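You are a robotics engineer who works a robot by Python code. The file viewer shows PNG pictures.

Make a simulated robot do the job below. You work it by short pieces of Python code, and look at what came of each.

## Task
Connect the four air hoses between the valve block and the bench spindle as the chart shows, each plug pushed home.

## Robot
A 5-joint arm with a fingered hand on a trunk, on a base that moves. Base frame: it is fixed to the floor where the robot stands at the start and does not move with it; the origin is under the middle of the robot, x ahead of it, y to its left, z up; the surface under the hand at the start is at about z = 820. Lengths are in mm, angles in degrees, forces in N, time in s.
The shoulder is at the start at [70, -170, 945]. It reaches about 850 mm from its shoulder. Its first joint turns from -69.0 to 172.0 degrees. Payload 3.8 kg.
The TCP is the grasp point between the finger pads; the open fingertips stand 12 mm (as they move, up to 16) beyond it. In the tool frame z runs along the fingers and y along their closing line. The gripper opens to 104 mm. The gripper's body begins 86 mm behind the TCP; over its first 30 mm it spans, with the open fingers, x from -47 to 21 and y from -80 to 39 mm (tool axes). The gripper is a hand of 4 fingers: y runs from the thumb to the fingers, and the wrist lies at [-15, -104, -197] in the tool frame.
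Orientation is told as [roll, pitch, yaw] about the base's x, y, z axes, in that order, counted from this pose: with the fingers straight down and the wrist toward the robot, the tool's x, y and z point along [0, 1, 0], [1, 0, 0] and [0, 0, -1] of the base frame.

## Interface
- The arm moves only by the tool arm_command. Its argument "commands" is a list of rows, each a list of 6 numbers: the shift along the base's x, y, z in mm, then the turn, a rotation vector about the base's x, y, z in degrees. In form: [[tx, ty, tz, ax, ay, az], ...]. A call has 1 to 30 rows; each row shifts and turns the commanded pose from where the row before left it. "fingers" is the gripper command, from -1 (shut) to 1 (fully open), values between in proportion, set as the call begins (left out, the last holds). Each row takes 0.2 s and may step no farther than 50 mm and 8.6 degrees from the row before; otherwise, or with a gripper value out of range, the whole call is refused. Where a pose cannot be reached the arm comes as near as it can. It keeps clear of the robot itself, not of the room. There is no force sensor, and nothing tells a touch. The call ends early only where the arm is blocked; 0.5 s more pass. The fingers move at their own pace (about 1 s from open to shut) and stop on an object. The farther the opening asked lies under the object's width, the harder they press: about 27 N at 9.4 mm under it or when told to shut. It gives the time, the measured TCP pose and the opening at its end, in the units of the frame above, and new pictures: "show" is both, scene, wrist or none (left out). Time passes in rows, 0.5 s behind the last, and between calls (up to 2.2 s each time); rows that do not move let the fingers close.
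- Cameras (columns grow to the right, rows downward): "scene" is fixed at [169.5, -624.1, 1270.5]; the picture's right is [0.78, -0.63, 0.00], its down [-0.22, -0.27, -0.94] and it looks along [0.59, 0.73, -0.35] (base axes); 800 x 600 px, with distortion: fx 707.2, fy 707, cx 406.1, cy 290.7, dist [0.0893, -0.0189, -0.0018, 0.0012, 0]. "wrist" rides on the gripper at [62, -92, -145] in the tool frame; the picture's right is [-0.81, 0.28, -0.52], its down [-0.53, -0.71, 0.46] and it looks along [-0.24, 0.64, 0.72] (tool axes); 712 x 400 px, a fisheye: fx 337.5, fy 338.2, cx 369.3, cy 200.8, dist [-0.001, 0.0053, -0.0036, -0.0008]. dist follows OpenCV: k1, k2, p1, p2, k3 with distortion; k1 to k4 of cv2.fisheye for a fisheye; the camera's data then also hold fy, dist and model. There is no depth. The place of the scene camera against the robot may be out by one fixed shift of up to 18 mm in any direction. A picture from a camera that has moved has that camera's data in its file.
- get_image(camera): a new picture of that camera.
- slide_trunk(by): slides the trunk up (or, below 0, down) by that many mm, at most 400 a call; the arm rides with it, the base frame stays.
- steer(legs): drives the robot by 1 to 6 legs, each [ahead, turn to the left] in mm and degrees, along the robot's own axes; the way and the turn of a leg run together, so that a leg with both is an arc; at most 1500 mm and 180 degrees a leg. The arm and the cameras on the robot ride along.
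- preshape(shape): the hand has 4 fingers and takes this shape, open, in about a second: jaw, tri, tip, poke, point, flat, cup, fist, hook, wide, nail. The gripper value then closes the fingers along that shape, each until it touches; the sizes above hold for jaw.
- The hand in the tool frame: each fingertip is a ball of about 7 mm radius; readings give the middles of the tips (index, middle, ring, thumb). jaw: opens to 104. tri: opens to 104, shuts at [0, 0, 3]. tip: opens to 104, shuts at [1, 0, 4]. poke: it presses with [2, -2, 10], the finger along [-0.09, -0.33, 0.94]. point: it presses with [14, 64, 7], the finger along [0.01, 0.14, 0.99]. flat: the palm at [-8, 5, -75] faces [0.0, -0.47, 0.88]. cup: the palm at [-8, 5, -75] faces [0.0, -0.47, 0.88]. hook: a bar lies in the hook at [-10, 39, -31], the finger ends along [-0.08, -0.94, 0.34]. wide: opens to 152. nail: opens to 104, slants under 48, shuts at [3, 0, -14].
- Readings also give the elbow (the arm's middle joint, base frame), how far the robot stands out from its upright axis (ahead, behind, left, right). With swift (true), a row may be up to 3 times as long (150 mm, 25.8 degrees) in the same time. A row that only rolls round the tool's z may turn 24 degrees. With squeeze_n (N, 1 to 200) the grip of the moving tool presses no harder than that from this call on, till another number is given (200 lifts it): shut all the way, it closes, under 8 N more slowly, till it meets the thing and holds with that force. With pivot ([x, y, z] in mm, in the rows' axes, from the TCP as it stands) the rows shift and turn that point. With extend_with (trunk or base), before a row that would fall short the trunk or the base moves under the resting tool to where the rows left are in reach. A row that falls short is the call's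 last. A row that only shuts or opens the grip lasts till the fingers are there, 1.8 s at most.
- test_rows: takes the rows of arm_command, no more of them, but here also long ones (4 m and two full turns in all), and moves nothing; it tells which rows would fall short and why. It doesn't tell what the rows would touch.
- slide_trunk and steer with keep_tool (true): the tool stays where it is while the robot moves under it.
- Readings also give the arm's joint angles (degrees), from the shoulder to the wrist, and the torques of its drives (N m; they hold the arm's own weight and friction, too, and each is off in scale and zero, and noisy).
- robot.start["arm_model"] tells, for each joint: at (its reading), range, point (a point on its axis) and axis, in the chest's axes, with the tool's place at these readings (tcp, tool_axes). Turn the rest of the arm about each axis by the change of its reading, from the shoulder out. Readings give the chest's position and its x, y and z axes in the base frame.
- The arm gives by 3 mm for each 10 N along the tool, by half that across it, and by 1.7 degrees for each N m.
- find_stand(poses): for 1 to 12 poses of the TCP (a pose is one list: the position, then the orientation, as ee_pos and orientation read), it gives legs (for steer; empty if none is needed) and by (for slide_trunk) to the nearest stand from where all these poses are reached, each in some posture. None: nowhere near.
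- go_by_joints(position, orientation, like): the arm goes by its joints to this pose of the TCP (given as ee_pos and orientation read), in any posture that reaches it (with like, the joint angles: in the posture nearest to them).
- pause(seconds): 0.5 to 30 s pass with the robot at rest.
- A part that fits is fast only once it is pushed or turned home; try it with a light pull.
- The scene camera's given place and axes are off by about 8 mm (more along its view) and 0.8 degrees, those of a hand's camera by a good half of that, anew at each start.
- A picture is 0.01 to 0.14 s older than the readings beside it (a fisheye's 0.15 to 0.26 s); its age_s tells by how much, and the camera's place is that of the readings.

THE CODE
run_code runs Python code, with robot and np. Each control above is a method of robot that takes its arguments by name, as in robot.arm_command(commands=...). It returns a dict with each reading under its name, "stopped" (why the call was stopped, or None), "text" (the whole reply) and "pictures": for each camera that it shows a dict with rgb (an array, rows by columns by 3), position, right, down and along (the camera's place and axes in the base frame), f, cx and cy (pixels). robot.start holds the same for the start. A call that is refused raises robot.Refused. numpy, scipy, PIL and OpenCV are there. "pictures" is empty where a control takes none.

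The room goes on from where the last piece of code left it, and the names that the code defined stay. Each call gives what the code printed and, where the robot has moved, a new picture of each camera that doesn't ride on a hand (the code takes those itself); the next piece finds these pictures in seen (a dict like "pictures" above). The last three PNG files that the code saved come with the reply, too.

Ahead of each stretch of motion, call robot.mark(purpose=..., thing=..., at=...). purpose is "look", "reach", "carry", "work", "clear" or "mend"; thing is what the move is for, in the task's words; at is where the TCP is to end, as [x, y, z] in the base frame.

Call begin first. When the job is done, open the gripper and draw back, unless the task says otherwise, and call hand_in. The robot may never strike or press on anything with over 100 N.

Request:
begin()

```text
The code runs in /workdir/runs/start0.
time_s: 0.0
ee_pos: [594.8, -66.6, 1198.7]
orientation: [0.0, 0.0, 0.0]
width: 103.8
shape: jaw
fingertips: [[6.2, 58.1, 3.6], [-10.9, 58.7, 4.4], [-28.1, 59.2, 0.3], [0.5, -58.3, 1.4]]
joint angles: [127.0, -8.3, 0.0, 21.9, 0.0, -111.9, 8.3]
joint torques: [14.02, 2.65, 0.17, 4.57, -0.14, 0.54, -0.11]
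elbow: [321.1, -120.4, 1172.9]
trunk travel left (down, up): [-398.0, 542.0]
robot x, y, heading: [0.4, 3.3, 0.1]
stands out: [671.0, 272.0, 309.0, 309.0]
chest position: [-0.2, 1.1, 945.0]
chest axes: [[1.0, 0.0, 0.0], [0.0, 1.0, 0.0001], [0.0, -0.0001, 1.0]]
at 0 s; pictures: scene
```

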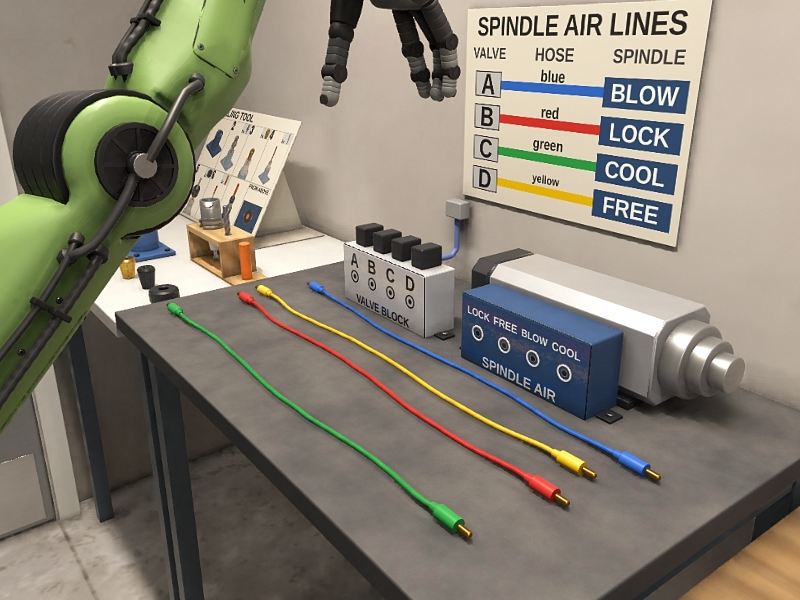

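```python
import json, cv2
from PIL import Image
s=robot.start
for k,v in s.items():
    if k=='pictures':
        for c,p in v.items():
            print(c,{kk:(vv if kk!='rgb' else vv.shape) for kk,vv in p.items()})
    else: print(k,v)
w=robot.get_image(camera='wrist')
for c,p in w['pictures'].items():
    print(c,{kk:(vv if kk!='rgb' else vv.shape) for kk,vv in p.items()})
Image.fromarray(w['pictures']['wrist']['rgb']).save('w0.png')
im=s['pictures']['scene']['rgb']
Image.fromarray(im[200:450,320:770]).resize((1350,750),Image.LANCZOS).save('s0.png')
print([m for m in dir(robot) if not m.startswith('_')])
```

```text
stopped None
text time_s: 0.0
ee_pos: [594.8, -66.6, 1198.7]
orientation: [0.0, 0.0, 0.0]
width: 103.8
shape: jaw
fingertips: [[6.2, 58.1, 3.6], [-10.9, 58.7, 4.4], [-28.1, 59.2, 0.3], [0.5, -58.3, 1.4]]
joint angles: [127.0, -8.3, 0.0, 21.9, 0.0, -111.9, 8.3]
joint torques: [14.02, 2.65, 0.17, 4.57, -0.14, 0.54, -0.11]
elbow: [321.1, -120.4, 1172.9]
trunk travel left (down, up): [-398.0, 542.0]
robot x, y, heading: [0.4, 3.3, 0.1]
stands out: [671.0, 272.0, 309.0, 309.0]
chest position: [-0.2, 1.1, 945.0]
chest axes: [[1.0, 0.0, 0.0], [0.0, 1.0, 0.0001], [0.0, -0.0001, 1.0]]
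time_s 0.0
ee_pos [594.8, -66.6, 1198.7]
orientation [0.0, 0.0, 0.0]
width 103.8
shape jaw
fingertips [[6.2, 58.1, 3.6], [-10.9, 58.7, 4.4], [-28.1, 59.2, 0.3], [0.5, -58.3, 1.4]]
joint angles [127.0, -8.3, 0.0, 21.9, 0.0, -111.9, 8.3]
joint torques [14.02, 2.65, 0.17, 4.57, -0.14, 0.54, -0.11]
elbow [321.1, -120.4, 1172.9]
trunk travel left (down, up) [-398.0, 542.0]
robot x, y, heading [0.4, 3.3, 0.1]
stands out [671.0, 272.0, 309.0, 309.0]
chest position [-0.2, 1.1, 945.0]
chest axes [[1.0, 0.0, 0.0], [0.0, 1.0, 0.0001], [0.0, -0.0001, 1.0]]
scene {'position': array([ 169.5, -624.1, 1270.5]), 'right': array([ 0.7751, -0.6318,  0.    ]), 'down': array([-0.2226, -0.273 , -0.9359]), 'along': array([ 0.5914,  0.7254, -0.3522]), 'f': 707.2, 'cx': 406.1, 'cy': 290.7, 'fy': 707.0, 'dist': array([ 0.0893, -0.0189, -0.0018,  0.0012,  0.    ]), 'model': 'radial', 'age_s': 0.042, 'rgb': (600, 800, 3)}
wrist {'position': array([ 504.1,   -3.1, 1344. ]), 'right': array([ 0.2764, -0.8107,  0.5162]), 'down': array([-0.7129, -0.5332, -0.4557]), 'along': array([ 0.6445, -0.2421, -0.7252]), 'f': 337.5, 'cx': 369.3, 'cy': 200.8, 'fy': 338.2, 'dist': array([-0.001 ,  0.0053, -0.0036, -0.0008]), 'model': 'fisheye', 'age_s': 0.199, 'rgb': (400, 712, 3)}
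arm_model {'at': [126.97, -8.28, 0.0, 21.9, 0.0, -111.88, 8.28], 'range': [[-66.0, 170.0], [-23.0, 147.0], [0.0, 0.0], [2.0, 144.0], [0.0, 0.0], [-115.0, 115.0], [-172.0, 172.0]], 'point': [[70.0, -100.3, 0.1], [70.0, -169.5, 0.1], [150.5, -154.8, 60.7], [320.5, -120.6, 225.8], [392.0, -106.8, 287.6], [490.2, -81.1, 451.5], [523.3, -81.1, 407.5]], 'axis': [[0.0, -1.0, 0.0001], [0.6015, -0.0001, -0.7989], [0.0, 0.0, 0.0], [0.1151, -0.9896, 0.0867], [0.0, 0.0, 0.0], [0.1151, -0.9896, 0.0867], [0.6017, 0.0, -0.7987]], 'slides': [False, False, False, False, False, False, False], 'tcp': [594.6, -66.1, 254.2], 'tool_axes': [[-0.0001, 1.0, -0.0001], [1.0, 0.0001, -0.0001], [-0.0001, -0.0001, -1.0]]}
wrist {'position': array([ 504.1,   -3.1, 1344. ]), 'right': array([ 0.2764, -0.8107,  0.5162]), 'down': array([-0.7129, -0.5332, -0.4557]), 'along': array([ 0.6445, -0.2421, -0.7252]), 'f': 337.5, 'cx': 369.3, 'cy': 200.8, 'fy': 338.2, 'dist': array([-0.001 ,  0.0053, -0.0036, -0.0008]), 'model': 'fisheye', 'age_s': 0.199, 'rgb': (400, 712, 3)}
['Refused', 'start']
at 0 s; pictures: w0.png, s0.png
```

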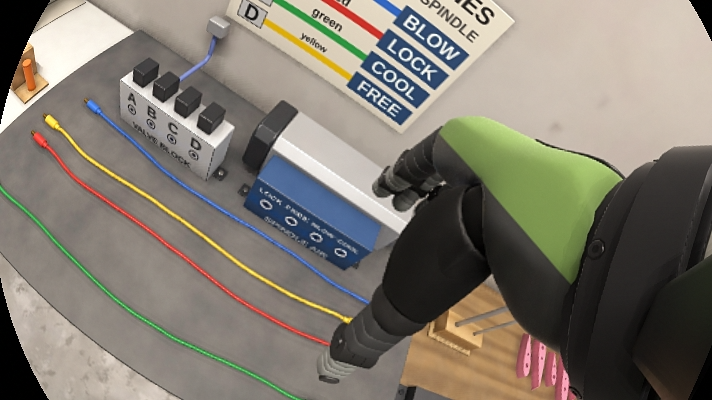

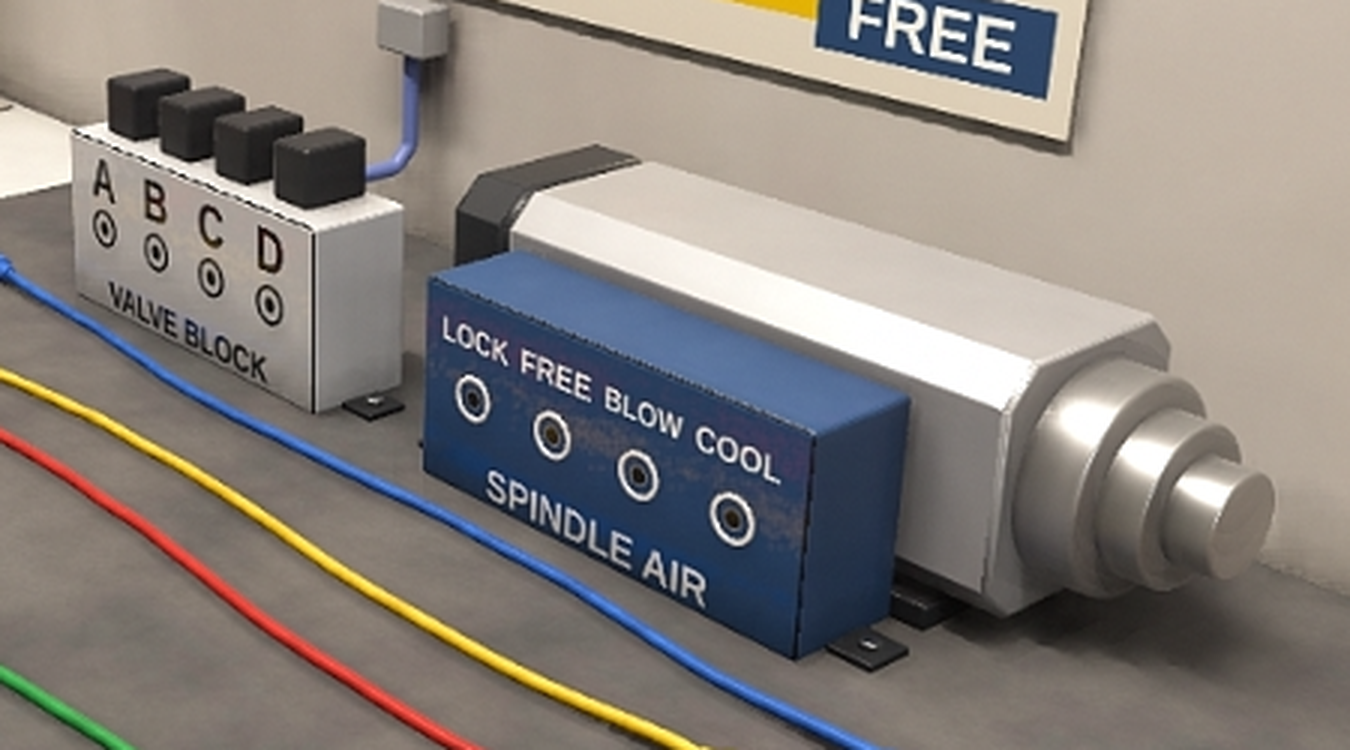

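```python
from scipy.spatial.transform import Rotation as Rot
from scipy.optimize import least_squares
np.set_printoptions(precision=2,suppress=True,linewidth=150)
def camR(p): return np.array([p['right'],p['down'],p['along']],float)
def Kof(p): return np.array([[p['f'],0,p['cx']],[0,p['fy'],p['cy']],[0,0,1.]])
def ray(p,uv):
    uv=np.array(uv,float).reshape(-1,1,2)
    if p['model']=='fisheye': n=cv2.fisheye.undistortPoints(uv,Kof(p),np.array(p['dist'],float))
    else: n=cv2.undistortPoints(uv,Kof(p),np.array(p['dist'],float))
    n=n.reshape(-1,2); d=np.c_[n,np.ones(len(n))]@camR(p)
    d/=np.linalg.norm(d,axis=1)[:,None]
    return d if len(d)>1 else d[0]
def proj(p,X):
    X=np.array(X,float).reshape(-1,3); c=(X-p['position'])@camR(p).T
    if p['model']=='fisheye':
        r=np.hypot(c[:,0],c[:,1]); th=np.arctan2(r,c[:,2]); k=p['dist']
        td=th*(1+k[0]*th**2+k[1]*th**4+k[2]*th**6+k[3]*th**8); sc=td/np.maximum(r,1e-9)
        uv=np.c_[p['f']*c[:,0]*sc+p['cx'],p['fy']*c[:,1]*sc+p['cy']]
    else:
        uv=cv2.projectPoints(c,np.zeros(3),np.zeros(3),Kof(p),np.array(p['dist'],float))[0].reshape(-1,2)
    return uv if len(uv)>1 else uv[0]
def onz(p,uv,z):
    d=ray(p,uv); d2=np.atleast_2d(d); t=(z-p['position'][2])/d2[:,2]
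    X=p['position']+d2*t[:,None]
    return X if d.ndim>1 else X[0]
def tri(obs):
    A=np.zeros((3,3));b=np.zeros(3)
    for p,uv in obs:
        d=ray(p,uv);M=np.eye(3)-np.outer(d,d);A+=M;b+=M@p['position']
    X=np.linalg.solve(A,b)
    return X,[float(np.linalg.norm(np.cross(X-p['position'],ray(p,uv)))) for p,uv in obs]
def crop(p,box,sc,fn,marks=None,grid=10):
    x0,y0,x1,y1=[int(b) for b in box]; im=p['rgb'] if isinstance(p,dict) else p
    x0=max(x0,0);y0=max(y0,0);x1=min(x1,im.shape[1]);y1=min(y1,im.shape[0])
    c=cv2.resize(np.ascontiguousarray(im[y0:y1,x0:x1]),None,fx=sc,fy=sc,interpolation=cv2.INTER_CUBIC)
    if grid:
        for x in range((x0//grid+1)*grid,x1,grid):
            X=int((x-x0+.5)*sc); cv2.line(c,(X,0),(X,8),(255,255,0),1)
            if x%(2*grid)==0: cv2.putText(c,str(x),(X-12,20),0,.4,(255,255,0),1)
        for y in range((y0//grid+1)*grid,y1,grid):
            Y=int((y-y0+.5)*sc); cv2.line(c,(0,Y),(8,Y),(255,255,0),1)
            if y%(2*grid)==0: cv2.putText(c,str(y),(10,Y+4),0,.4,(255,255,0),1)
    if marks is not None:
        for u,v in np.atleast_2d(marks):
            cv2.drawMarker(c,(int((u-x0+.5)*sc),int((v-y0+.5)*sc)),(255,0,255),cv2.MARKER_CROSS,9,1)
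    if fn: Image.fromarray(c).save(fn)
    return c
S0=s['pictures']['scene'];W0=w['pictures']['wrist']
crop(S0,(150,260,350,340),6,'a.png');crop(S0,(410,430,680,560),5,'b.png');crop(W0,(10,50,380,290),4,'c.png')
```

```text
at 0 s; pictures: a.png, b.png, c.png
```

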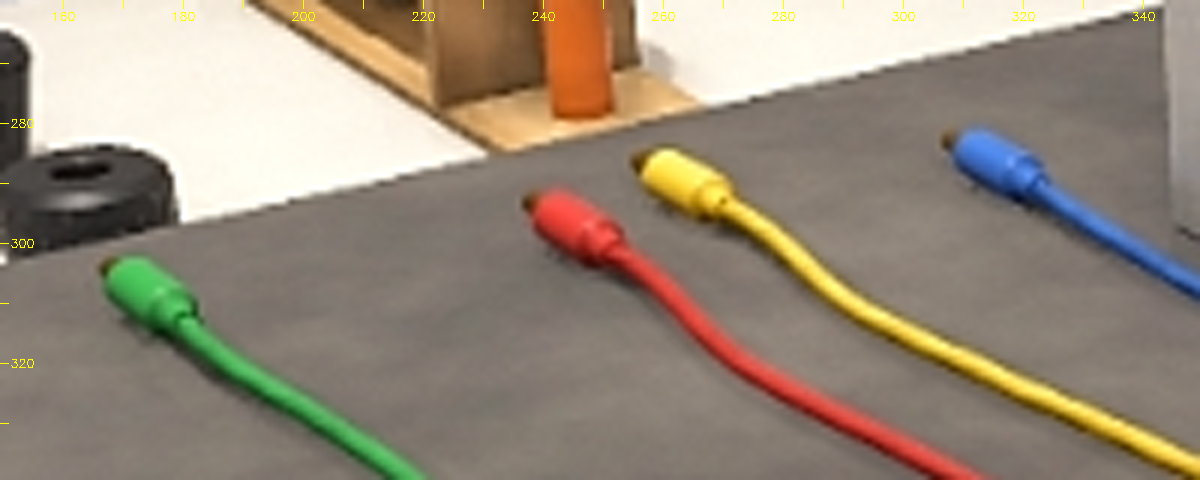

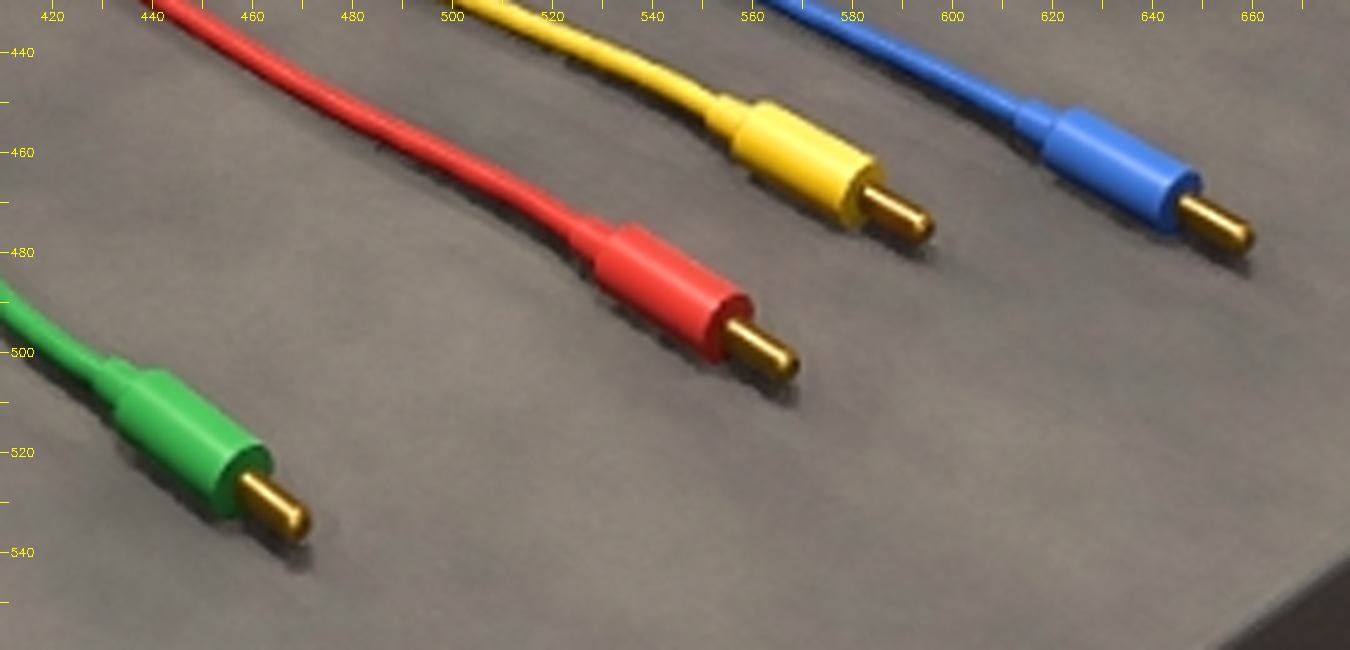

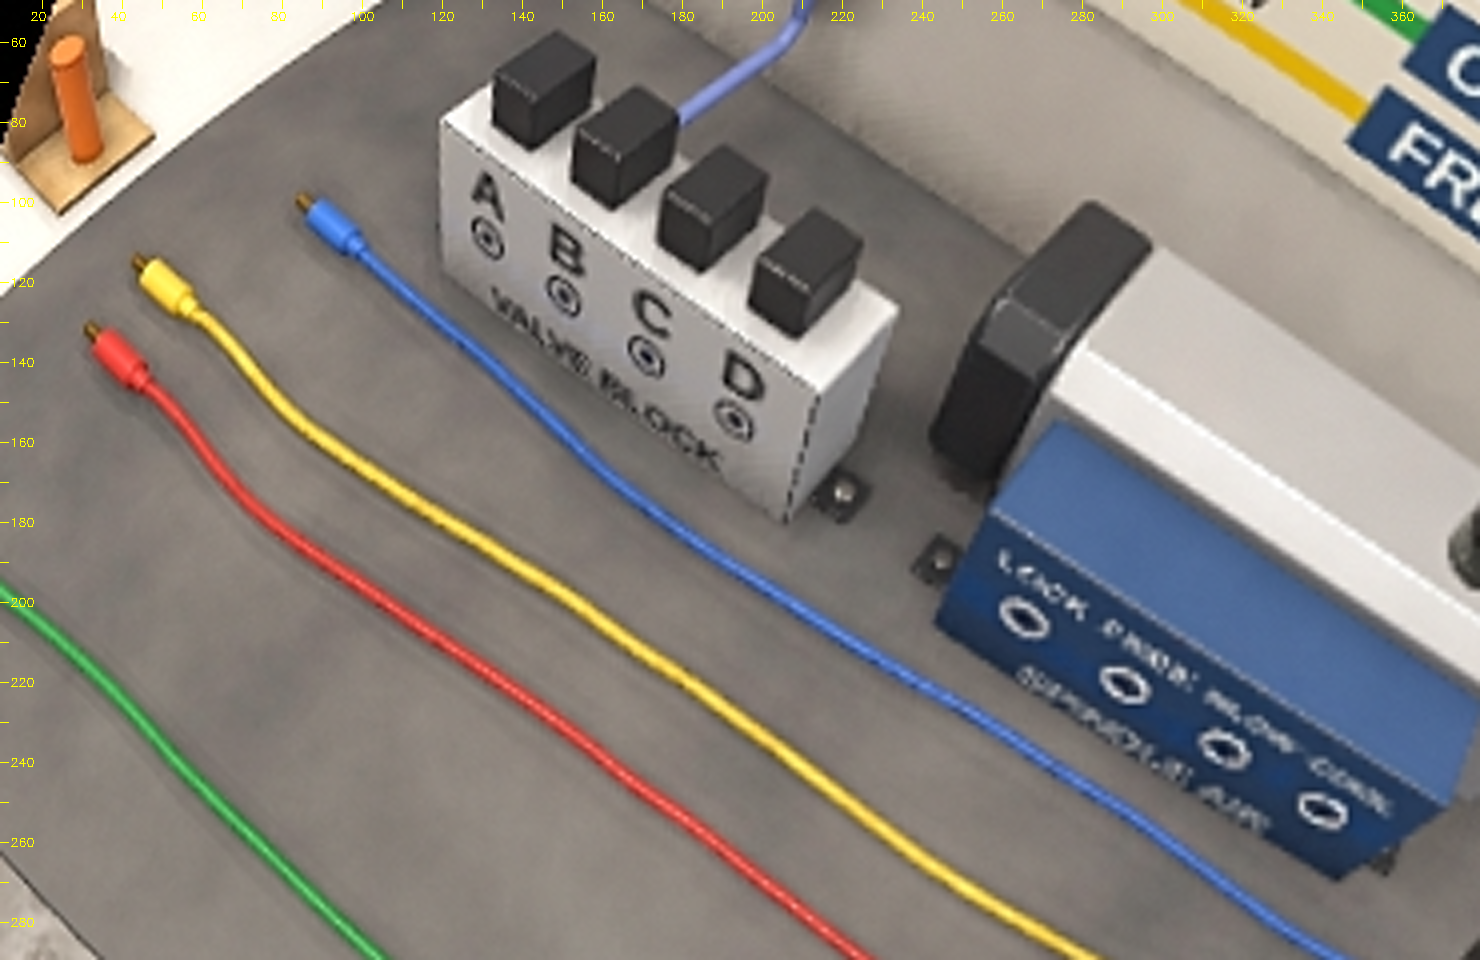

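```python
def sc3(x,y): return (320+x/3-1/3,200+y/3-1/3)
def wc(x,y): return (10+x/4-.375,50+y/4-.375)
pts={'A':(sc3(105,228),wc(488,239)),'B':(sc3(156,252),wc(563,296)),'C':(sc3(211,277),wc(646,357)),'D':(sc3(270,305),wc(734,421)),
'LOCK':(sc3(473,398),wc(1024,619)),'FREE':(sc3(552,435),wc(1124,684)),'BLOW':(sc3(638,475),wc(1224,749)),'COOL':(sc3(732,519),wc(1323,811)),
'vTL':(sc3(73,130),wc(441,120)),'vTR':(sc3(315,232),wc(819,391)),'vBR':(sc3(314,413),wc(787,523)),'vTRb':(sc3(402,204),wc(898,309)),
'sTL':(sc3(428,277),wc(989,513)),'sBL':(sc3(424,470),wc(935,622)),'sTR':(sc3(815,435),wc(1447,803)),'sBR':(sc3(797,659),wc(1338,881))}
for k,(a,b) in pts.items():
    X,e=tri([(S0,a),(W0,b)]);print(k,X,np.array(e))
def ca(x,y): return (150+x/6-.42,260+y/6-.42)
def cb(x,y): return (410+x/5-.4,430+y/5-.4)
for k,a,b in [('bl',ca(990,160),wc(328,220)),('ye',ca(680,182),wc(165,282)),('re',ca(570,222),wc(116,356))]:
    print(k,tri([(S0,a),(W0,b)]))
for k,a in {'gL':ca(142,290),'rL':ca(570,222),'yL':ca(680,182),'bL':ca(990,160),'gRtip':cb(302,526),'gRf':cb(246,482),'gRb':cb(140,398),'rRtip':cb(790,367),'rRf':cb(730,327),'rRb':cb(620,252),'yRtip':cb(926,230),'yRf':cb(864,195),'yRb':cb(755,130),'bRtip':cb(1246,240),'bRf':cb(1182,201),'bRb':cb(1065,137)}.items():
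    print(k,onz(S0,a,827))
for a in [(116,313),(420,599),(632,599),(800,447),(345,260),(800,418)]: print(a,onz(S0,a,820))
```

```text
A [798.91 289.02 880.01] [4.07 4.07]
B [798.73 242.09 878.96] [4.41 4.41]
C [798.12 193.56 878.76] [4.6 4.6]
D [797.89 145.31 877.61] [4.86 4.86]
LOCK [796.58  -0.7  876.54] [5.21 5.21]
FREE [796.65 -49.35 875.49] [5.32 5.32]
BLOW [795.93 -98.78 874.93] [5.56 5.56]
COOL [ 795.27 -148.57  874.46] [5.55 5.55]
vTL [800.84 320.62 928.58] [4.32 4.32]
vTR [800.14 112.92 924.92] [4.35 4.35]
vBR [799.14 111.33 829.81] [4.35 4.35]
vTRb [853.74 110.27 927.55] [5.49 5.49]
sTL [797.16  31.34 925.51] [5.23 5.23]
sBL [800.15  32.58 827.38] [4.49 4.49]
sTR [ 799.06 -181.04  921.95] [5.31 5.31]
sBR [ 797.31 -182.89  825.51] [6.09 6.09]
bl (array([781.65, 387.54, 837.7 ]), [3.422578432958047, 3.4225784329582303])
ye (array([703.57, 426.84, 838.31]), [1.7002903888672922, 1.700290388867245])
re (array([661.7 , 412.85, 840.39]), [1.841173713902902, 1.8411737139031048])
gL [563.15 470.08 827.  ]
rL [678.44 443.73 827.  ]
yL [718.96 453.28 827.  ]
bL [800.28 411.58 827.  ]
gRtip [ 555.02 -244.46  827.  ]
gRf [ 555.28 -229.16  827.  ]
gRb [ 555.98 -198.45  827.  ]
rRtip [ 662.16 -271.03  827.  ]
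rRf [ 662.83 -255.63  827.  ]
rRb [ 664.57 -225.53  827.  ]
yRtip [ 720.24 -259.84  827.  ]
yRf [ 720.23 -244.17  827.  ]
yRb [ 721.28 -214.44  827.  ]
bRtip [ 769.13 -302.39  827.  ]
bRf [ 770.84 -286.52  827.  ]
bRb [ 771.75 -257.56  827.  ]
(116, 313) [488.74 524.25 820.  ]
(420, 599) [ 474.17 -268.48  820.  ]
(632, 599) [ 611.91 -377.35  820.  ]
(800, 447) [ 952.59 -360.01  820.  ]
(345, 260) [941.71 520.61 820.  ]
(800, 418) [1017.02 -331.84  820.  ]
at 0 s; pictures: none, as the robot has not moved
```

```python
AM=s['arm_model']; JI=[0,1,3,5,6]
Q0=np.array(AM['at'])[JI]; QR=np.array(AM['range'])[JI]
PT=np.array(AM['point'])[JI]; AX=np.array(AM['axis'])[JI]; AX/=np.linalg.norm(AX,axis=1)[:,None]
RT0=np.array([[0,1,0],[1,0,0],[0,0,-1.]]).T
def rv(v): return Rot.from_rotvec(np.radians(v)).as_matrix()
def rod(a,t):
    K=np.array([[0,-a[2],a[1]],[a[2],0,-a[0]],[-a[1],a[0],0]]);return np.eye(3)+np.sin(t)*K+(1-np.cos(t))*K@K
def Rz(d): return rod(np.array([0,0,1.]),np.radians(d))
def Rx(d): return rod(np.array([1.,0,0]),np.radians(d))
def Ry(d): return rod(np.array([0,1.,0]),np.radians(d))
def ori2R(o): return Rot.from_euler('xyz',o,degrees=True).as_matrix()@RT0
def R2ori(R): return Rot.from_matrix(R@RT0.T).as_euler('xyz',degrees=True)
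def fk(q,base=(0,0,0),zc=945.,full=False):
    R=Rz(base[2]);t=np.array([base[0],base[1],zc]);pts=[]
    for i in range(5):
        pts.append(R@PT[i]+t)
        Ri=rod(AX[i],np.radians(q[i]-Q0[i])); t=t+R@(PT[i]-Ri@PT[i]); R=R@Ri
    p=R@np.array(AM['tcp'])+t
    return (p,R@RT0,pts) if full else (p,R@RT0)
print(fk(Q0,full=True))
print('upper',np.linalg.norm(PT[2]-PT[1]),'fore',np.linalg.norm(PT[3]-PT[2]),'wrist in tool',RT0.T@(PT[3]-AM['tcp']),RT0.T@(PT[4]-AM['tcp']),RT0.T@AX[4])
for q in ([0,0,0,0,0],[90,0,0,0,0],[60,0,60,-60,0],[60,30,60,-60,0]):
    p,R,pts=fk(q,full=True);print(q,p,R2ori(R),np.array(pts))
# probe planner (no motion)
for P in ([[785,400,828,0,0,0]],[[555,-213,828,0,0,0]],[[770,-272,828,0,0,0]],[[770,289,872,0,0,-90]],[[770,-100,872,0,0,90]],[[770,-100,872,0,0,-90]],[[770,-272,828,0,0,180]]):
    try: print(P,robot.find_stand(poses=P)['text'])
    except Exception as e: print(P,e)
```

```text
(array([ 594.6,  -66.1, 1199.2]), array([[ 0.,  1.,  0.],
       [ 1.,  0.,  0.],
       [ 0.,  0., -1.]]), [array([  70. , -100.3,  945.1]), array([  70. , -169.5,  945.1]), array([ 320.5, -120.6, 1170.8]), array([ 490.2,  -81.1, 1396.5]), array([ 523.3,  -81.1, 1352.5])])
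upper 340.70801282036206 fore 285.12949689570877 wrist in tool [ -15.  -104.4 -197.3] [ -15.   -71.3 -153.3] [0.  0.6 0.8]
[0, 0, 0, 0, 0] [  34.71 -154.58  101.71] [-0.01 36.99 -0.01] [[  70.   -100.3   945.1 ]
 [  69.99 -169.5   945.11]
 [  99.67 -169.54  605.7 ]
 [  70.03 -169.57  322.11]
 [  70.   -169.57  267.05]]
[90, 0, 0, 0, 0] [ 913.4  -154.49  909.82] [  0.   -53.01  -0.  ] [[  70.   -100.3   945.1 ]
 [  70.   -169.5   945.1 ]
 [ 409.41 -169.5   974.78]
 [ 692.99 -169.51  945.14]
 [ 748.05 -169.5   945.1 ]]
[60, 0, 60, -60, 0] [ 812.4  -154.52  776.43] [  0.   -23.01  -0.  ] [[  70.   -100.3   945.1 ]
 [  69.99 -169.5   945.1 ]
 [ 378.77 -169.52  801.1 ]
 [ 639.19 -169.52  917.22]
 [ 686.85 -169.52  889.66]]
[60, 30, 60, -60, 0] [ 734.51 -520.18  821.44] [-16.08 -25.55 -19.48] [[  70.   -100.3   945.1 ]
 [  69.99 -169.5   945.1 ]
 [ 339.39 -339.22  823.85]
 [ 580.36 -422.97  951.21]
 [ 621.64 -450.5   927.34]]
[[785, 400, 828, 0, 0, 0]] legs: [[0.0, 78.7], [382.4, 0.0], [0.0, -48.7]]
by: 0.0
[[555, -213, 828, 0, 0, 0]] legs: [[0.0, -15.0]]
by: 300.0
[[770, -272, 828, 0, 0, 0]] legs: [[0.0, 36.9], [375.0, 0.0], [0.0, -51.9]]
by: 100.0
[[770, 289, 872, 0, 0, -90]] legs: None
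by: None
[[770, -100, 872, 0, 0, 90]] legs: [[0.0, 18.4], [237.2, 0.0], [0.0, -3.4]]
by: 0.0
[[770, -100, 872, 0, 0, -90]] legs: None
by: None
[[770, -272, 828, 0, 0, 180]] legs: None
by: None
at 0 s; pictures: scene
```

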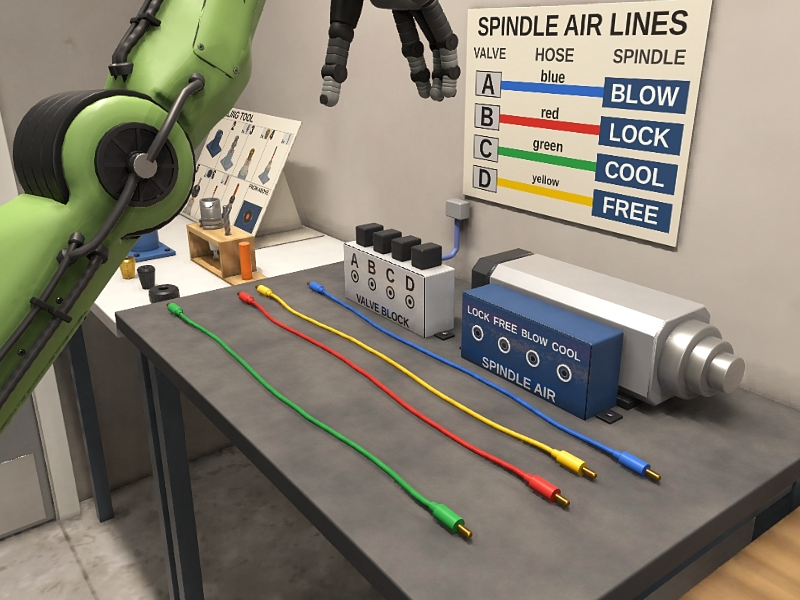

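```python
for k,a,b in [('bl',wc(303,201),wc(355,245)),('ye',wc(138,261),wc(195,311)),('re',wc(91,330),wc(142,382))]:
    A_,B_=onz(W0,a,827),onz(W0,b,827);print(k,A_,B_,np.degrees(np.arctan2(*(A_-B_)[[1,0]])))
for k,a,b in [('bl',ca(950,141),ca(1035,183)),('ye',ca(640,162),ca(722,204)),('re',ca(531,202),ca(612,245)),('gr',ca(108,267),ca(183,314))]:
    A_,B_=onz(S0,a,827),onz(S0,b,827);print(k,A_,B_,np.degrees(np.arctan2(*(A_-B_)[[1,0]])))
for k,(a,b) in pts.items():
    if k in('vBR','sBL','sBR'): print(k,onz(W0,b,820),onz(S0,a,820))
PICK={'bL':([790,395,831],90),'yL':([708,436,831],95),'rL':([668,426,831],92),'gL':([553,452,831],90),
      'bR':([768,-275,831],-91),'yR':([718,-233,831],-90),'rR':([661,-244,831],-91),'gR':([553,-218,831],-90)}
PORT={'A':289,'B':241,'C':193,'D':145,'LOCK':-1,'FREE':-50,'BLOW':-99,'COOL':-148}
def pickR(head):
    x=np.array([np.cos(np.radians(head)),np.sin(np.radians(head)),0]);z=np.array([0,0,-1.]);return np.c_[x,np.cross(z,x),z]
def solve(kind,P,head,base,free,x0=None,zc=None,qm=3):
    # free: names of extra variables
    lo=list(QR[:,0]+qm);hi=list(QR[:,1]-qm)
    ex={'z':(860,1480),'h':(-90,120),'x':(-100,330),'y':(-200,500)}
    for f in free: lo.append(ex[f][0]);hi.append(ex[f][1])
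    def un(v):
        b=list(base);z=zc
        for f,val in zip(free,v[5:]):
            if f=='z':z=val
            else:b['xyh'.index(f)]=val
        return b,z
    def res(v):
        b,z=un(v);p,R=fk(v[:5],b,z)
        if kind=='pick': e=np.degrees(Rot.from_matrix(R@pickR(head).T).as_rotvec())
        else: e=np.degrees(R[:,0]-np.array([1,0,0]))
        return np.r_[(p-P),e*2]
    best=None
    inits=x0 or [[70,10,40,-80,-90 if kind!='pick' else 0],[70,10,20,-100,165],[70,10,20,-100,-165],[70,10,40,-80,90]]
    for q in inits:
        v=list(q)+[{'z':1150,'h':base[2],'x':base[0],'y':base[1]}[f] for f in free]
        r=least_squares(res,np.clip(v,np.array(lo)+.01,np.array(hi)-.01),bounds=(lo,hi),max_nfev=60)
        if best is None or r.cost<best.cost-1e-6: best=r
    b,z=un(best.x);p,R=fk(best.x[:5],b,z)
    return best.x[:5],np.array(b),z,best.fun[:3],best.fun[3:]/2,R
import time;t=time.time()
for base in [(200,100,0),(230,50,0)]:
  print(base)
  for k,(P,h) in PICK.items():
    q,b,z,ep,er,R=solve('pick',np.array(P),h,base,'zh');print(k,q,b,round(z),ep,er)
  for k,y in PORT.items():
    q,b,z,ep,er,R=solve('ins',np.array([782,y,874]),0,base,'zh');print(k,q,b,round(z),ep,er,'ztool',R[:,2])
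print(time.time()-t)
```

```text
bl [784.01 417.26 827.  ] [782.68 374.23 827.  ] 88.22607490247108
ye [705.24 459.91 827.  ] [705.73 410.72 827.  ] 90.57184883353183
re [664.93 448.05 827.  ] [663.83 402.4  827.  ] 88.6220281057852
bl [799.84 433.5  827.  ] [800.01 386.36 827.  ] 90.20091947632281
ye [718.  476.1 827. ] [719.54 429.18 827.  ] 91.87561248834834
re [677.25 465.65 827.  ] [679.15 419.65 827.  ] 92.3647277819957
gr [562.67 492.63 827.  ] [564.78 446.22 827.  ] 92.59363107921402
Traceback (most recent call last):
  File "code5", line 6, in <module>
    for k,(a,b) in pts.items():
                   ^^^^^^^^^
AttributeError: 'list' object has no attribute 'items'
at 0 s; pictures: none, as the robot has not moved
```

```python
print(onz(W0,wc(787,523),820),onz(W0,wc(935,622),820),onz(W0,wc(1338,881),820))
PICK={'bL':([784,396,829],90),'yL':([705,437,829],91),'rL':([665,426,829],90),'gL':([553,455,829],91),
      'bR':([768,-275,829],-91),'yR':([718,-233,829],-90),'rR':([661,-244,829],-91),'gR':([553,-218,829],-90)}
PORT={'A':289,'B':241,'C':193,'D':145,'LOCK':-1,'FREE':-50,'BLOW':-99,'COOL':-148}
def pickR(head):
    x=np.array([np.cos(np.radians(head)),np.sin(np.radians(head)),0]);z=np.array([0,0,-1.]);return np.c_[x,np.cross(z,x),z]
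def solve(kind,P,head,base,free,x0=None,zc=None,qm=3):
    lo=list(QR[:,0]+qm);hi=list(QR[:,1]-qm)
    ex={'z':(860,1480),'h':(-90,120),'x':(-100,330),'y':(-200,500)}
    for f in free: lo.append(ex[f][0]);hi.append(ex[f][1])
    def un(v):
        b=list(base);z=zc
        for f,val in zip(free,v[5:]):
            if f=='z':z=val
            else:b['xyh'.index(f)]=val
        return b,z
    def res(v):
        b,z=un(v);p,R=fk(v[:5],b,z)
        if kind=='pick': e=np.degrees(Rot.from_matrix(R@pickR(head).T).as_rotvec())
        else: e=np.degrees(R[:,0]-np.array([1,0,0]))
        return np.r_[(p-P),e*2]
    best=None
    inits=x0 or ([[70,10,40,-80,-90]] if kind!='pick' else ([[70,10,40,-60,0]] if head>0 else [[70,10,20,-100,165],[70,10,20,-100,-165]]))
    for q in inits:
        v=list(q)+[{'z':1150,'h':base[2],'x':base[0],'y':base[1]}[f] for f in free]
        r=least_squares(res,np.clip(v,np.array(lo)+.01,np.array(hi)-.01),bounds=(lo,hi),max_nfev=60)
        if best is None or r.cost<best.cost-1e-6: best=r
    b,z=un(best.x);p,R=fk(best.x[:5],b,z)
    return best.x[:5],np.array(b),z,best.fun[:3],best.fun[3:]/2,R
import time;t=time.time()
for base in [(200,100,0),(230,50,0)]:
  print(base)
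  for k,(P,h) in PICK.items():
    q,b,z,ep,er,R=solve('pick',np.array(P),h,base,'zh');print(k,q,b,round(z),ep,er)
  for k,y in PORT.items():
    q,b,z,ep,er,R=solve('ins',np.array([782,y,874]),0,base,'zh');print(k,q,b,round(z),ep,er,'ztool',R[:,2])
print(time.time()-t)
```

```text
[800.35 115.33 820.  ] [799.8   35.15 820.  ] [ 794.26 -180.82  820.  ]
(200, 100, 0)
bL [ 22.04  22.18  92.7  -92.11  51.85] [200.   100.    59.07] 1228 [6.26 2.69 6.29] [4.69 6.22 4.57]
yL [ 73.9  -19.97   5.4  -74.92  37.35] [200.   100.    24.79] 1180 [22.31 11.58 -3.26] [ 4.91 36.46  7.67]
rL [ 41.76  -0.64   5.12 -26.82  42.17] [200.   100.    47.16] 1480 [ 11.27   3.   -10.04] [12.13 22.88  9.64]
gL [ 37.65 -14.86   5.03 -22.09  34.71] [200.  100.   36.1] 1480 [ 13.31   4.16 -13.13] [18.82 27.59 14.15]
bR [  66.95   25.9     5.84 -104.82  161.77] [200.   100.     7.61] 1227 [-1.18  0.06 -1.89] [-0.59 -5.63  0.28]
yR [  60.02   14.1    14.27 -111.71  165.67] [200.   100.    -0.51] 1265 [ 1.3  -0.36 -1.16] [ 1.65  0.2  -1.33]
rR [ 51.54  15.24   5.17 -93.18 166.16] [200.   100.     0.94] 1382 [-0.62 -0.07  0.4 ] [-1.25 -0.46  1.13]
gR [ 39.99   9.09   5.   -82.79 167.42] [200.  100.   -4.7] 1480 [ 0.8  -0.32 -0.96] [ 0.76  0.98 -0.61]
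A [  75.34   -5.21    5.05 -111.84 -169.  ] [200.  100.   32.8] 1210 [-9.91 16.39 -2.28] [-30.1  -50.24   4.41] ztool [ 0.13 -0.02 -0.99]
B [  10.82   41.56  102.95   38.41 -114.16] [200.   100.    42.19] 862 [-0.58  0.06  0.43] [-0.02 -1.   -1.05] ztool [0.02 0.16 0.99]
C [ -51.89   57.93   67.67   33.29 -132.03] [200.   100.    76.75] 1382 [-0.07  0.02  0.01] [-0.   -0.02  0.01] ztool [ 0.    0.99 -0.14]
D [ -61.97   51.75   57.65   34.84 -127.97] [200.   100.    89.87] 1424 [0.74 0.31 1.23] [-0.03  0.56 -1.85] ztool [-0.02  0.92 -0.4 ]
LOCK [ -62.14   64.63   64.77   40.22 -142.25] [200.  100.   63.1] 1382 [-10.96  -2.75  13.77] [-0.2   1.98  4.33] ztool [-0.01  0.96 -0.28]
FREE [  51.88  -19.41   54.84 -109.8    83.03] [200.   100.   -22.61] 1197 [-0. -0.  0.] [-0.  0. -0.] ztool [-0.    0.75 -0.66]
BLOW [  59.48  -19.53   49.45 -111.97   80.32] [200.   100.   -26.81] 1152 [ 0.    0.   -0.05] [-0.   -0.02  0.11] ztool [ 0.    0.73 -0.68]
COOL [ 67.33 -19.99  25.68 -95.87  76.31] [200.  100.  -32.3] 1191 [-0.05  0.04 -0.05] [-0.    0.03  0.23] ztool [ 0.    0.7  -0.71]
(230, 50, 0)
bL [ 68.88 -19.47   5.33 -56.68  32.71] [230.    50.    22.21] 1225 [14.34  3.52 -1.89] [13.75 25.81 11.56]
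yL [ 22.39  34.36   5.   -48.74  90.92] [230.    50.   108.95] 1480 [ 10.7   12.13 -17.88] [-13.95   4.71  -7.11]
rL [-17.08  35.39  77.52 -73.3  113.03] [230.    50.   106.26] 1449 [0. 0. 0.] [-0.  0. -0.]
gL [ -14.45   35.51  112.61 -110.03  110.79] [230.    50.   106.35] 1305 [-0. -0. -0.] [ 0. -0.  0.]
bR [  68.31   10.94    5.09 -107.    167.14] [230.    50.    -3.37] 1233 [ 1.3  -0.39 -2.82] [ 2.93 -3.77 -1.91]
yR [ 49.89  11.5    8.92 -93.9  169.  ] [230.    50.     3.51] 1390 [-1.52 -0.9   0.67] [-1.02 -1.84  3.72]
rR [  65.19  -15.56    5.1  -106.43  165.78] [230.    50.   -33.05] 1255 [ 7.26 -2.31 -4.9 ] [14.19 -4.81 -6.38]
gR [  14.94    4.59   60.4  -112.    169.  ] [230.    50.    -6.38] 1446 [-0.07 -0.82 -0.  ] [ 2.15 -0.19  1.24]
A [  76.69  -10.89    5.   -111.91 -168.96] [230.    50.    32.75] 1198 [-10.05  15.6   -0.7 ] [-25.48 -47.55   3.04] ztool [ 0.13  0.02 -0.99]
B [ -51.39   53.41   72.69   18.29 -128.13] [230.    50.    88.17] 1418 [-1.96 -0.08 -0.18] [-0.   -0.16  0.37] ztool [ 0.    0.97 -0.24]
C [  76.92  -20.      5.   -112.   -168.89] [230.    50.    15.38] 1189 [-2.37 20.74 -2.64] [-32.89 -51.83   1.04] ztool [ 0.12  0.04 -0.99]
D [ -62.16   59.57   77.88   16.12 -126.46] [230.    50.    83.12] 1414 [-0.  0.  0.] [-0.   -0.    0.01] ztool [ 0.    0.92 -0.39]
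LOCK [ -61.29   52.94   60.64   39.81 -139.09] [230.    50.    75.78] 1407 [ 0.06 -0.03 -0.31] [-0.   -0.01 -0.05] ztool [-0.    0.96 -0.29]
FREE [ -62.25   65.04   72.17   36.19 -147.43] [230.    50.    58.58] 1390 [-15.44  -6.52  21.44] [-0.41  3.13  6.04] ztool [-0.03  0.97 -0.25]
BLOW [ -37.23   28.78   57.31  -82.78 -169.  ] [230.    50.    91.24] 1480 [-8.65 -1.91 -7.87] [-10.52  12.03  30.83] ztool [ 0.58 -0.32 -0.75]
COOL [  50.18  -20.     55.47 -110.29   77.3 ] [230.    50.   -28.63] 1207 [ 0.02 -0.02 -0.01] [-0.  0.  0.] ztool [-0.    0.77 -0.64]
11.556639432907104
at 0 s; pictures: none, as the robot has not moved
```

```python
im=S0['rgb'].astype(float);im=(255*(im/255)**0.55).astype(np.uint8)
crop(im,(0,280,400,600),3,'a.png',grid=20)
im=W0['rgb'].astype(float);im=(255*(im/255)**0.6).astype(np.uint8)
crop(im,(0,0,712,400),2,'b.png',grid=20)
for a in [(0,540),(58,522),(82,516),(103,520),(112,518),(200,470),(230,460)]: print(a,onz(S0,a,0))
for a in [(0,262),(80,340),(150,390),(400,390),(412,335),(133,32),(0,130),(440,310),(400,384)]: print(a,onz(W0,a,820))
```

```text
(0, 540) [ 327.35 1234.04    0.  ]
(58, 522) [ 457.88 1212.66    0.  ]
(82, 516) [ 513.3 1197.    -0. ]
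(103, 520) [ 550.76 1143.01    0.  ]
(112, 518) [ 571.69 1135.77    0.  ]
(200, 470) [ 844.46 1191.37    0.  ]
(230, 460) [ 936.98 1181.58    0.  ]
(0, 262) [465.24 326.51 820.  ]
(80, 340) [460.82 142.11 820.  ]
(150, 390) [457.78  19.5  820.  ]
(400, 390) [ 627.05 -363.73  820.  ]
(412, 335) [ 739.66 -358.93  820.  ]
(133, 32) [1003.53  507.56  820.  ]
(0, 130) [623.97 522.47 820.  ]
(440, 310) [ 820.83 -414.82  820.  ]
(400, 384) [ 637.99 -360.26  820.  ]
at 0 s; pictures: a.png, b.png
```

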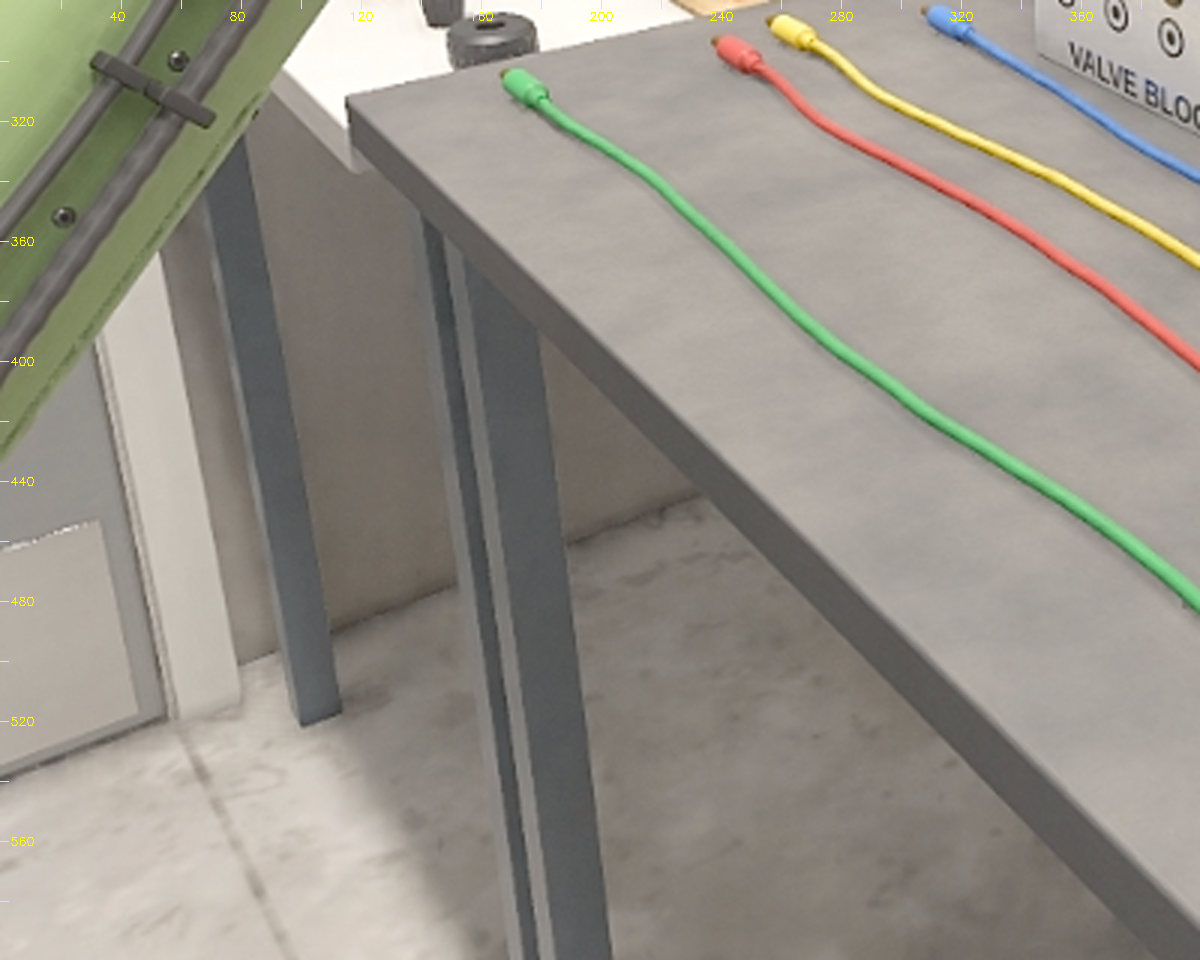

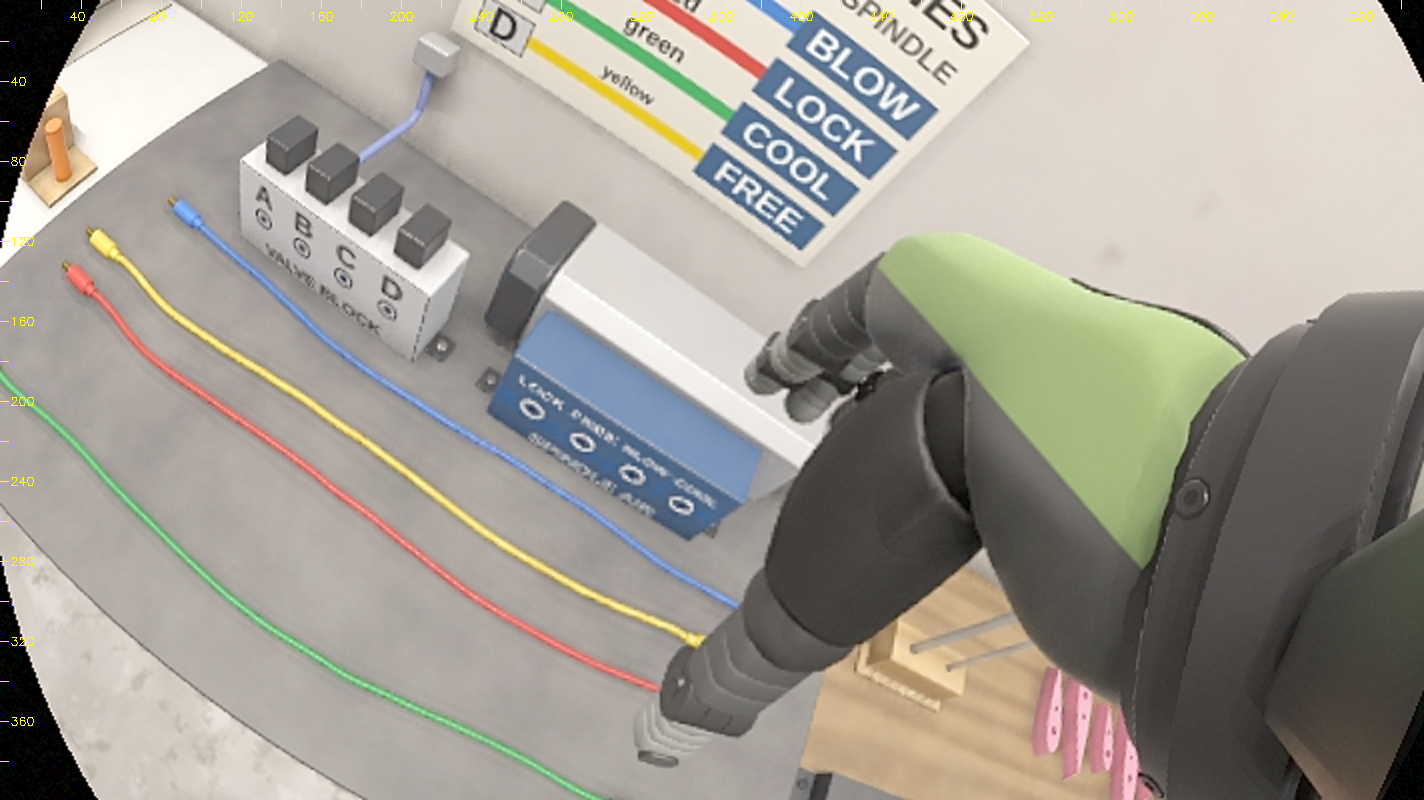

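```python
for a in [(154,365),(160,375),(179,388),(203,600),(184,600),(178,600)]:
    d=ray(S0,a);print(a,[ (S0['position']+d*(x-S0['position'][0])/d[0]).round() for x in (500,520,550)])
WT=np.array([-15,-104.4,-197.3]);A7=np.array([0,.6017,.7987]);A7/=np.linalg.norm(A7)
LU=np.hypot(339.4,29.68);LF=np.hypot(283.6,29.64);AU=np.arctan2(29.68,339.4);AF=np.arctan2(29.64,283.6)
def aik(p,R,S):
    """vectorised over shoulder points S (n,3): returns list of (ok,q,base) for both plane signs"""
    W=p+R@WT;a7=R@A7;D=W-S;L=np.linalg.norm(D,axis=1);e=D/L[:,None]
    n0=np.cross(e,a7);n0/=np.linalg.norm(n0,axis=1)[:,None]
    c=(LU**2+LF**2-L**2)/(2*LU*LF);ok=np.abs(c)<1;c=np.clip(c,-1,1)
    q4=np.pi-np.arccos(c)+AU+AF
    al=np.arccos(np.clip((LU**2+L**2-LF**2)/(2*LU*L),-1,1))
    out=[]
    for sg in (1,-1):
      for el in (1,-1):
        n=sg*n0; t=np.cross(n,e)   # +rotation about n moves e toward t
        q4=el*(np.pi-np.arccos(c))+AU+AF
        ang=-el*al-AU
        u=np.cos(ang)[:,None]*e+np.sin(ang)[:,None]*t
        fw=np.cross(n,u)  # 'forward' of the upper arm
        f=np.cos(q4)[:,None]*u+np.sin(q4)[:,None]*fw
        q6=np.arctan2(np.einsum('ij,ij->i',np.cross(f,a7),n),f@a7)
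        xt=R[:,0]; x0=-n
        q7=np.arctan2(np.cross(x0,xt)@a7,x0@xt)
        for flip in (0,):
            h=np.arctan2(fw[:,1],fw[:,0])
            for dh in (0,np.pi):
                hh=h+dh;X=np.c_[np.cos(hh),np.sin(hh),0*hh];Y=np.c_[-np.sin(hh),np.cos(hh),0*hh]
                q1=np.arctan2(fw[:,2],np.einsum('ij,ij->i',fw,X))
                q2=np.arctan2(-np.einsum('ij,ij->i',u,Y),-np.einsum('ij,ij->i',n,Y))
                q=np.degrees(np.c_[q1,q2,q4,q6,q7])
                B=S[:,:2]-70*X[:,:2]+169.5*Y[:,:2]
                hd=(np.degrees(hh)+180)%360-180
                good=ok&np.all(q>QR[:,0]+3,1)&np.all(q<QR[:,1]-3,1)
                out.append(np.c_[q,B,hd,S[:,2]][good])
    return np.vstack(out)
G=np.stack(np.meshgrid(np.arange(0,460,10.),np.arange(-400,700,10.),np.arange(900,1481,15.)),-1).reshape(-1,3)
o=aik(np.array([784,396,829.]),pickR(90),G);print(len(o));r=o[len(o)//2];print(r,fk(r[:5],r[5:8],r[8]))
LEGS=np.array([[x,y] for x in (495,525,555) for y in (425,455,485,515,545,575,605,-275,-305,-335)])
def room(o,m=25):
    h=np.radians(o[:,7]);ok=o[:,5]<270
    for L in LEGS:
        d=L-o[:,5:7];a=d[:,0]*np.cos(h)+d[:,1]*np.sin(h);b=-d[:,0]*np.sin(h)+d[:,1]*np.cos(h)
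        ok&=(np.abs(a)>272+m)|(np.abs(b)>309+m)
    return o[ok&(o[:,7]>-60)&(o[:,7]<125)]
def insR(r): return np.c_[[1,0,0],[0,-np.cos(np.radians(r)),-np.sin(np.radians(r))],[0,np.sin(np.radians(r)),-np.cos(np.radians(r))]]
try:
    import matplotlib;matplotlib.use('Agg');import matplotlib.pyplot as plt;print('mpl ok')
except Exception as e: print(e)
```

```text
(154, 365) [array([500., 408., 766.]), array([520., 470., 735.]), array([550., 564., 690.])]
(160, 375) [array([500., 386., 757.]), array([520., 447., 726.]), array([550., 539., 679.])]
(179, 388) [array([500., 311., 766.]), array([520., 368., 735.]), array([550., 453., 689.])]
(203, 600) [array([500., 313., 372.]), array([520., 370., 318.]), array([550., 455., 236.])]
(184, 600) [array([500., 407., 302.]), array([520., 470., 244.]), array([550., 563., 156.])]
(178, 600) [array([500., 440., 278.]), array([520., 504., 218.]), array([550., 601., 128.])]
69387
[  23.35   31.78   52.62  -55.39   53.46   57.84  191.13   60.94 1350.  ] (array([784.07, 395.93, 829.16]), array([[ 0.,  1.,  0.],
       [ 1., -0.,  0.],
       [ 0.,  0., -1.]]))
No module named 'matplotlib'
at 0 s; pictures: none, as the robot has not moved
```

```python
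LEGS=np.array([[x,y] for x in (505,530,555) for y in (410,440,470,500,530,560,600,-255,-285,-315)])
SOL={}
for k,(P,h) in PICK.items():
    L=[]
    for dy in (-8,-4,0,4,8):
        o=room(aik(np.array(P,float),pickR(h+dy),G));L.append(np.c_[o,np.full(len(o),dy)])
    SOL[k]=np.vstack(L)
for k,y in PORT.items():
    L=[]
    for r in range(0,56,5):
        o=room(aik(np.array([782,y,872.]),insR(r),G));L.append(np.c_[o,np.full(len(o),r)])
    SOL[k]=np.vstack(L)
def panel(o,name):
    im=np.full((420,330,3),255,np.uint8)
    f=lambda x,y:(int((x+150)*.45*1.5),int((800-y)*.38))
    for x in range(-100,301,100): cv2.line(im,f(x,800),f(x,-300),(200,200,200));cv2.putText(im,str(x),(f(x,0)[0]-10,415),0,.35,(0,0,0))
    for y in range(-200,800,100): cv2.line(im,f(-150,y),f(330,y),(200,200,200));cv2.putText(im,str(y),(0,f(0,y)[1]),0,.35,(0,0,0))
    for r in o[np.argsort(-np.abs(o[:,7]))]:
        c=cv2.cvtColor(np.uint8([[[np.clip((r[7]+40)*.9,0,170),255,230]]]),cv2.COLOR_HSV2RGB)[0,0]
        cv2.circle(im,f(r[5],r[6]),1,tuple(int(v) for v in c),-1)
    cv2.putText(im,name,(150,15),0,.6,(0,0,0),2);return im
ks=list(SOL)
def leg():
    im=np.full((25,1320,3),255,np.uint8)
    for i,h in enumerate(range(-40,125,10)):
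        c=cv2.cvtColor(np.uint8([[[(h+40)*.9,255,230]]]),cv2.COLOR_HSV2RGB)[0,0];cv2.rectangle(im,(i*70,0),(i*70+70,25),tuple(int(v) for v in c),-1);cv2.putText(im,str(h),(i*70+20,18),0,.5,(0,0,0),1)
    return im
Image.fromarray(np.vstack([leg(),np.hstack([panel(SOL[k],k) for k in ['bL','rL','gL','yL']]),np.hstack([panel(SOL[k],k) for k in 'ABCD'])])).save('a.png')
Image.fromarray(np.vstack([leg(),np.hstack([panel(SOL[k],k) for k in ['rR','yR','bR','gR']]),np.hstack([panel(SOL[k],k) for k in ['LOCK','FREE','BLOW','COOL']])])).save('b.png')
print({k:len(v) for k,v in SOL.items()})
```

```text
{'bL': 200993, 'yL': 253637, 'rL': 274142, 'gL': 264338, 'bR': 39, 'yR': 215, 'rR': 802, 'gR': 4512, 'A': 115327, 'B': 114619, 'C': 112226, 'D': 108933, 'LOCK': 103175, 'FREE': 101036, 'BLOW': 98063, 'COOL': 93702}
at 0 s; pictures: a.png, b.png
```

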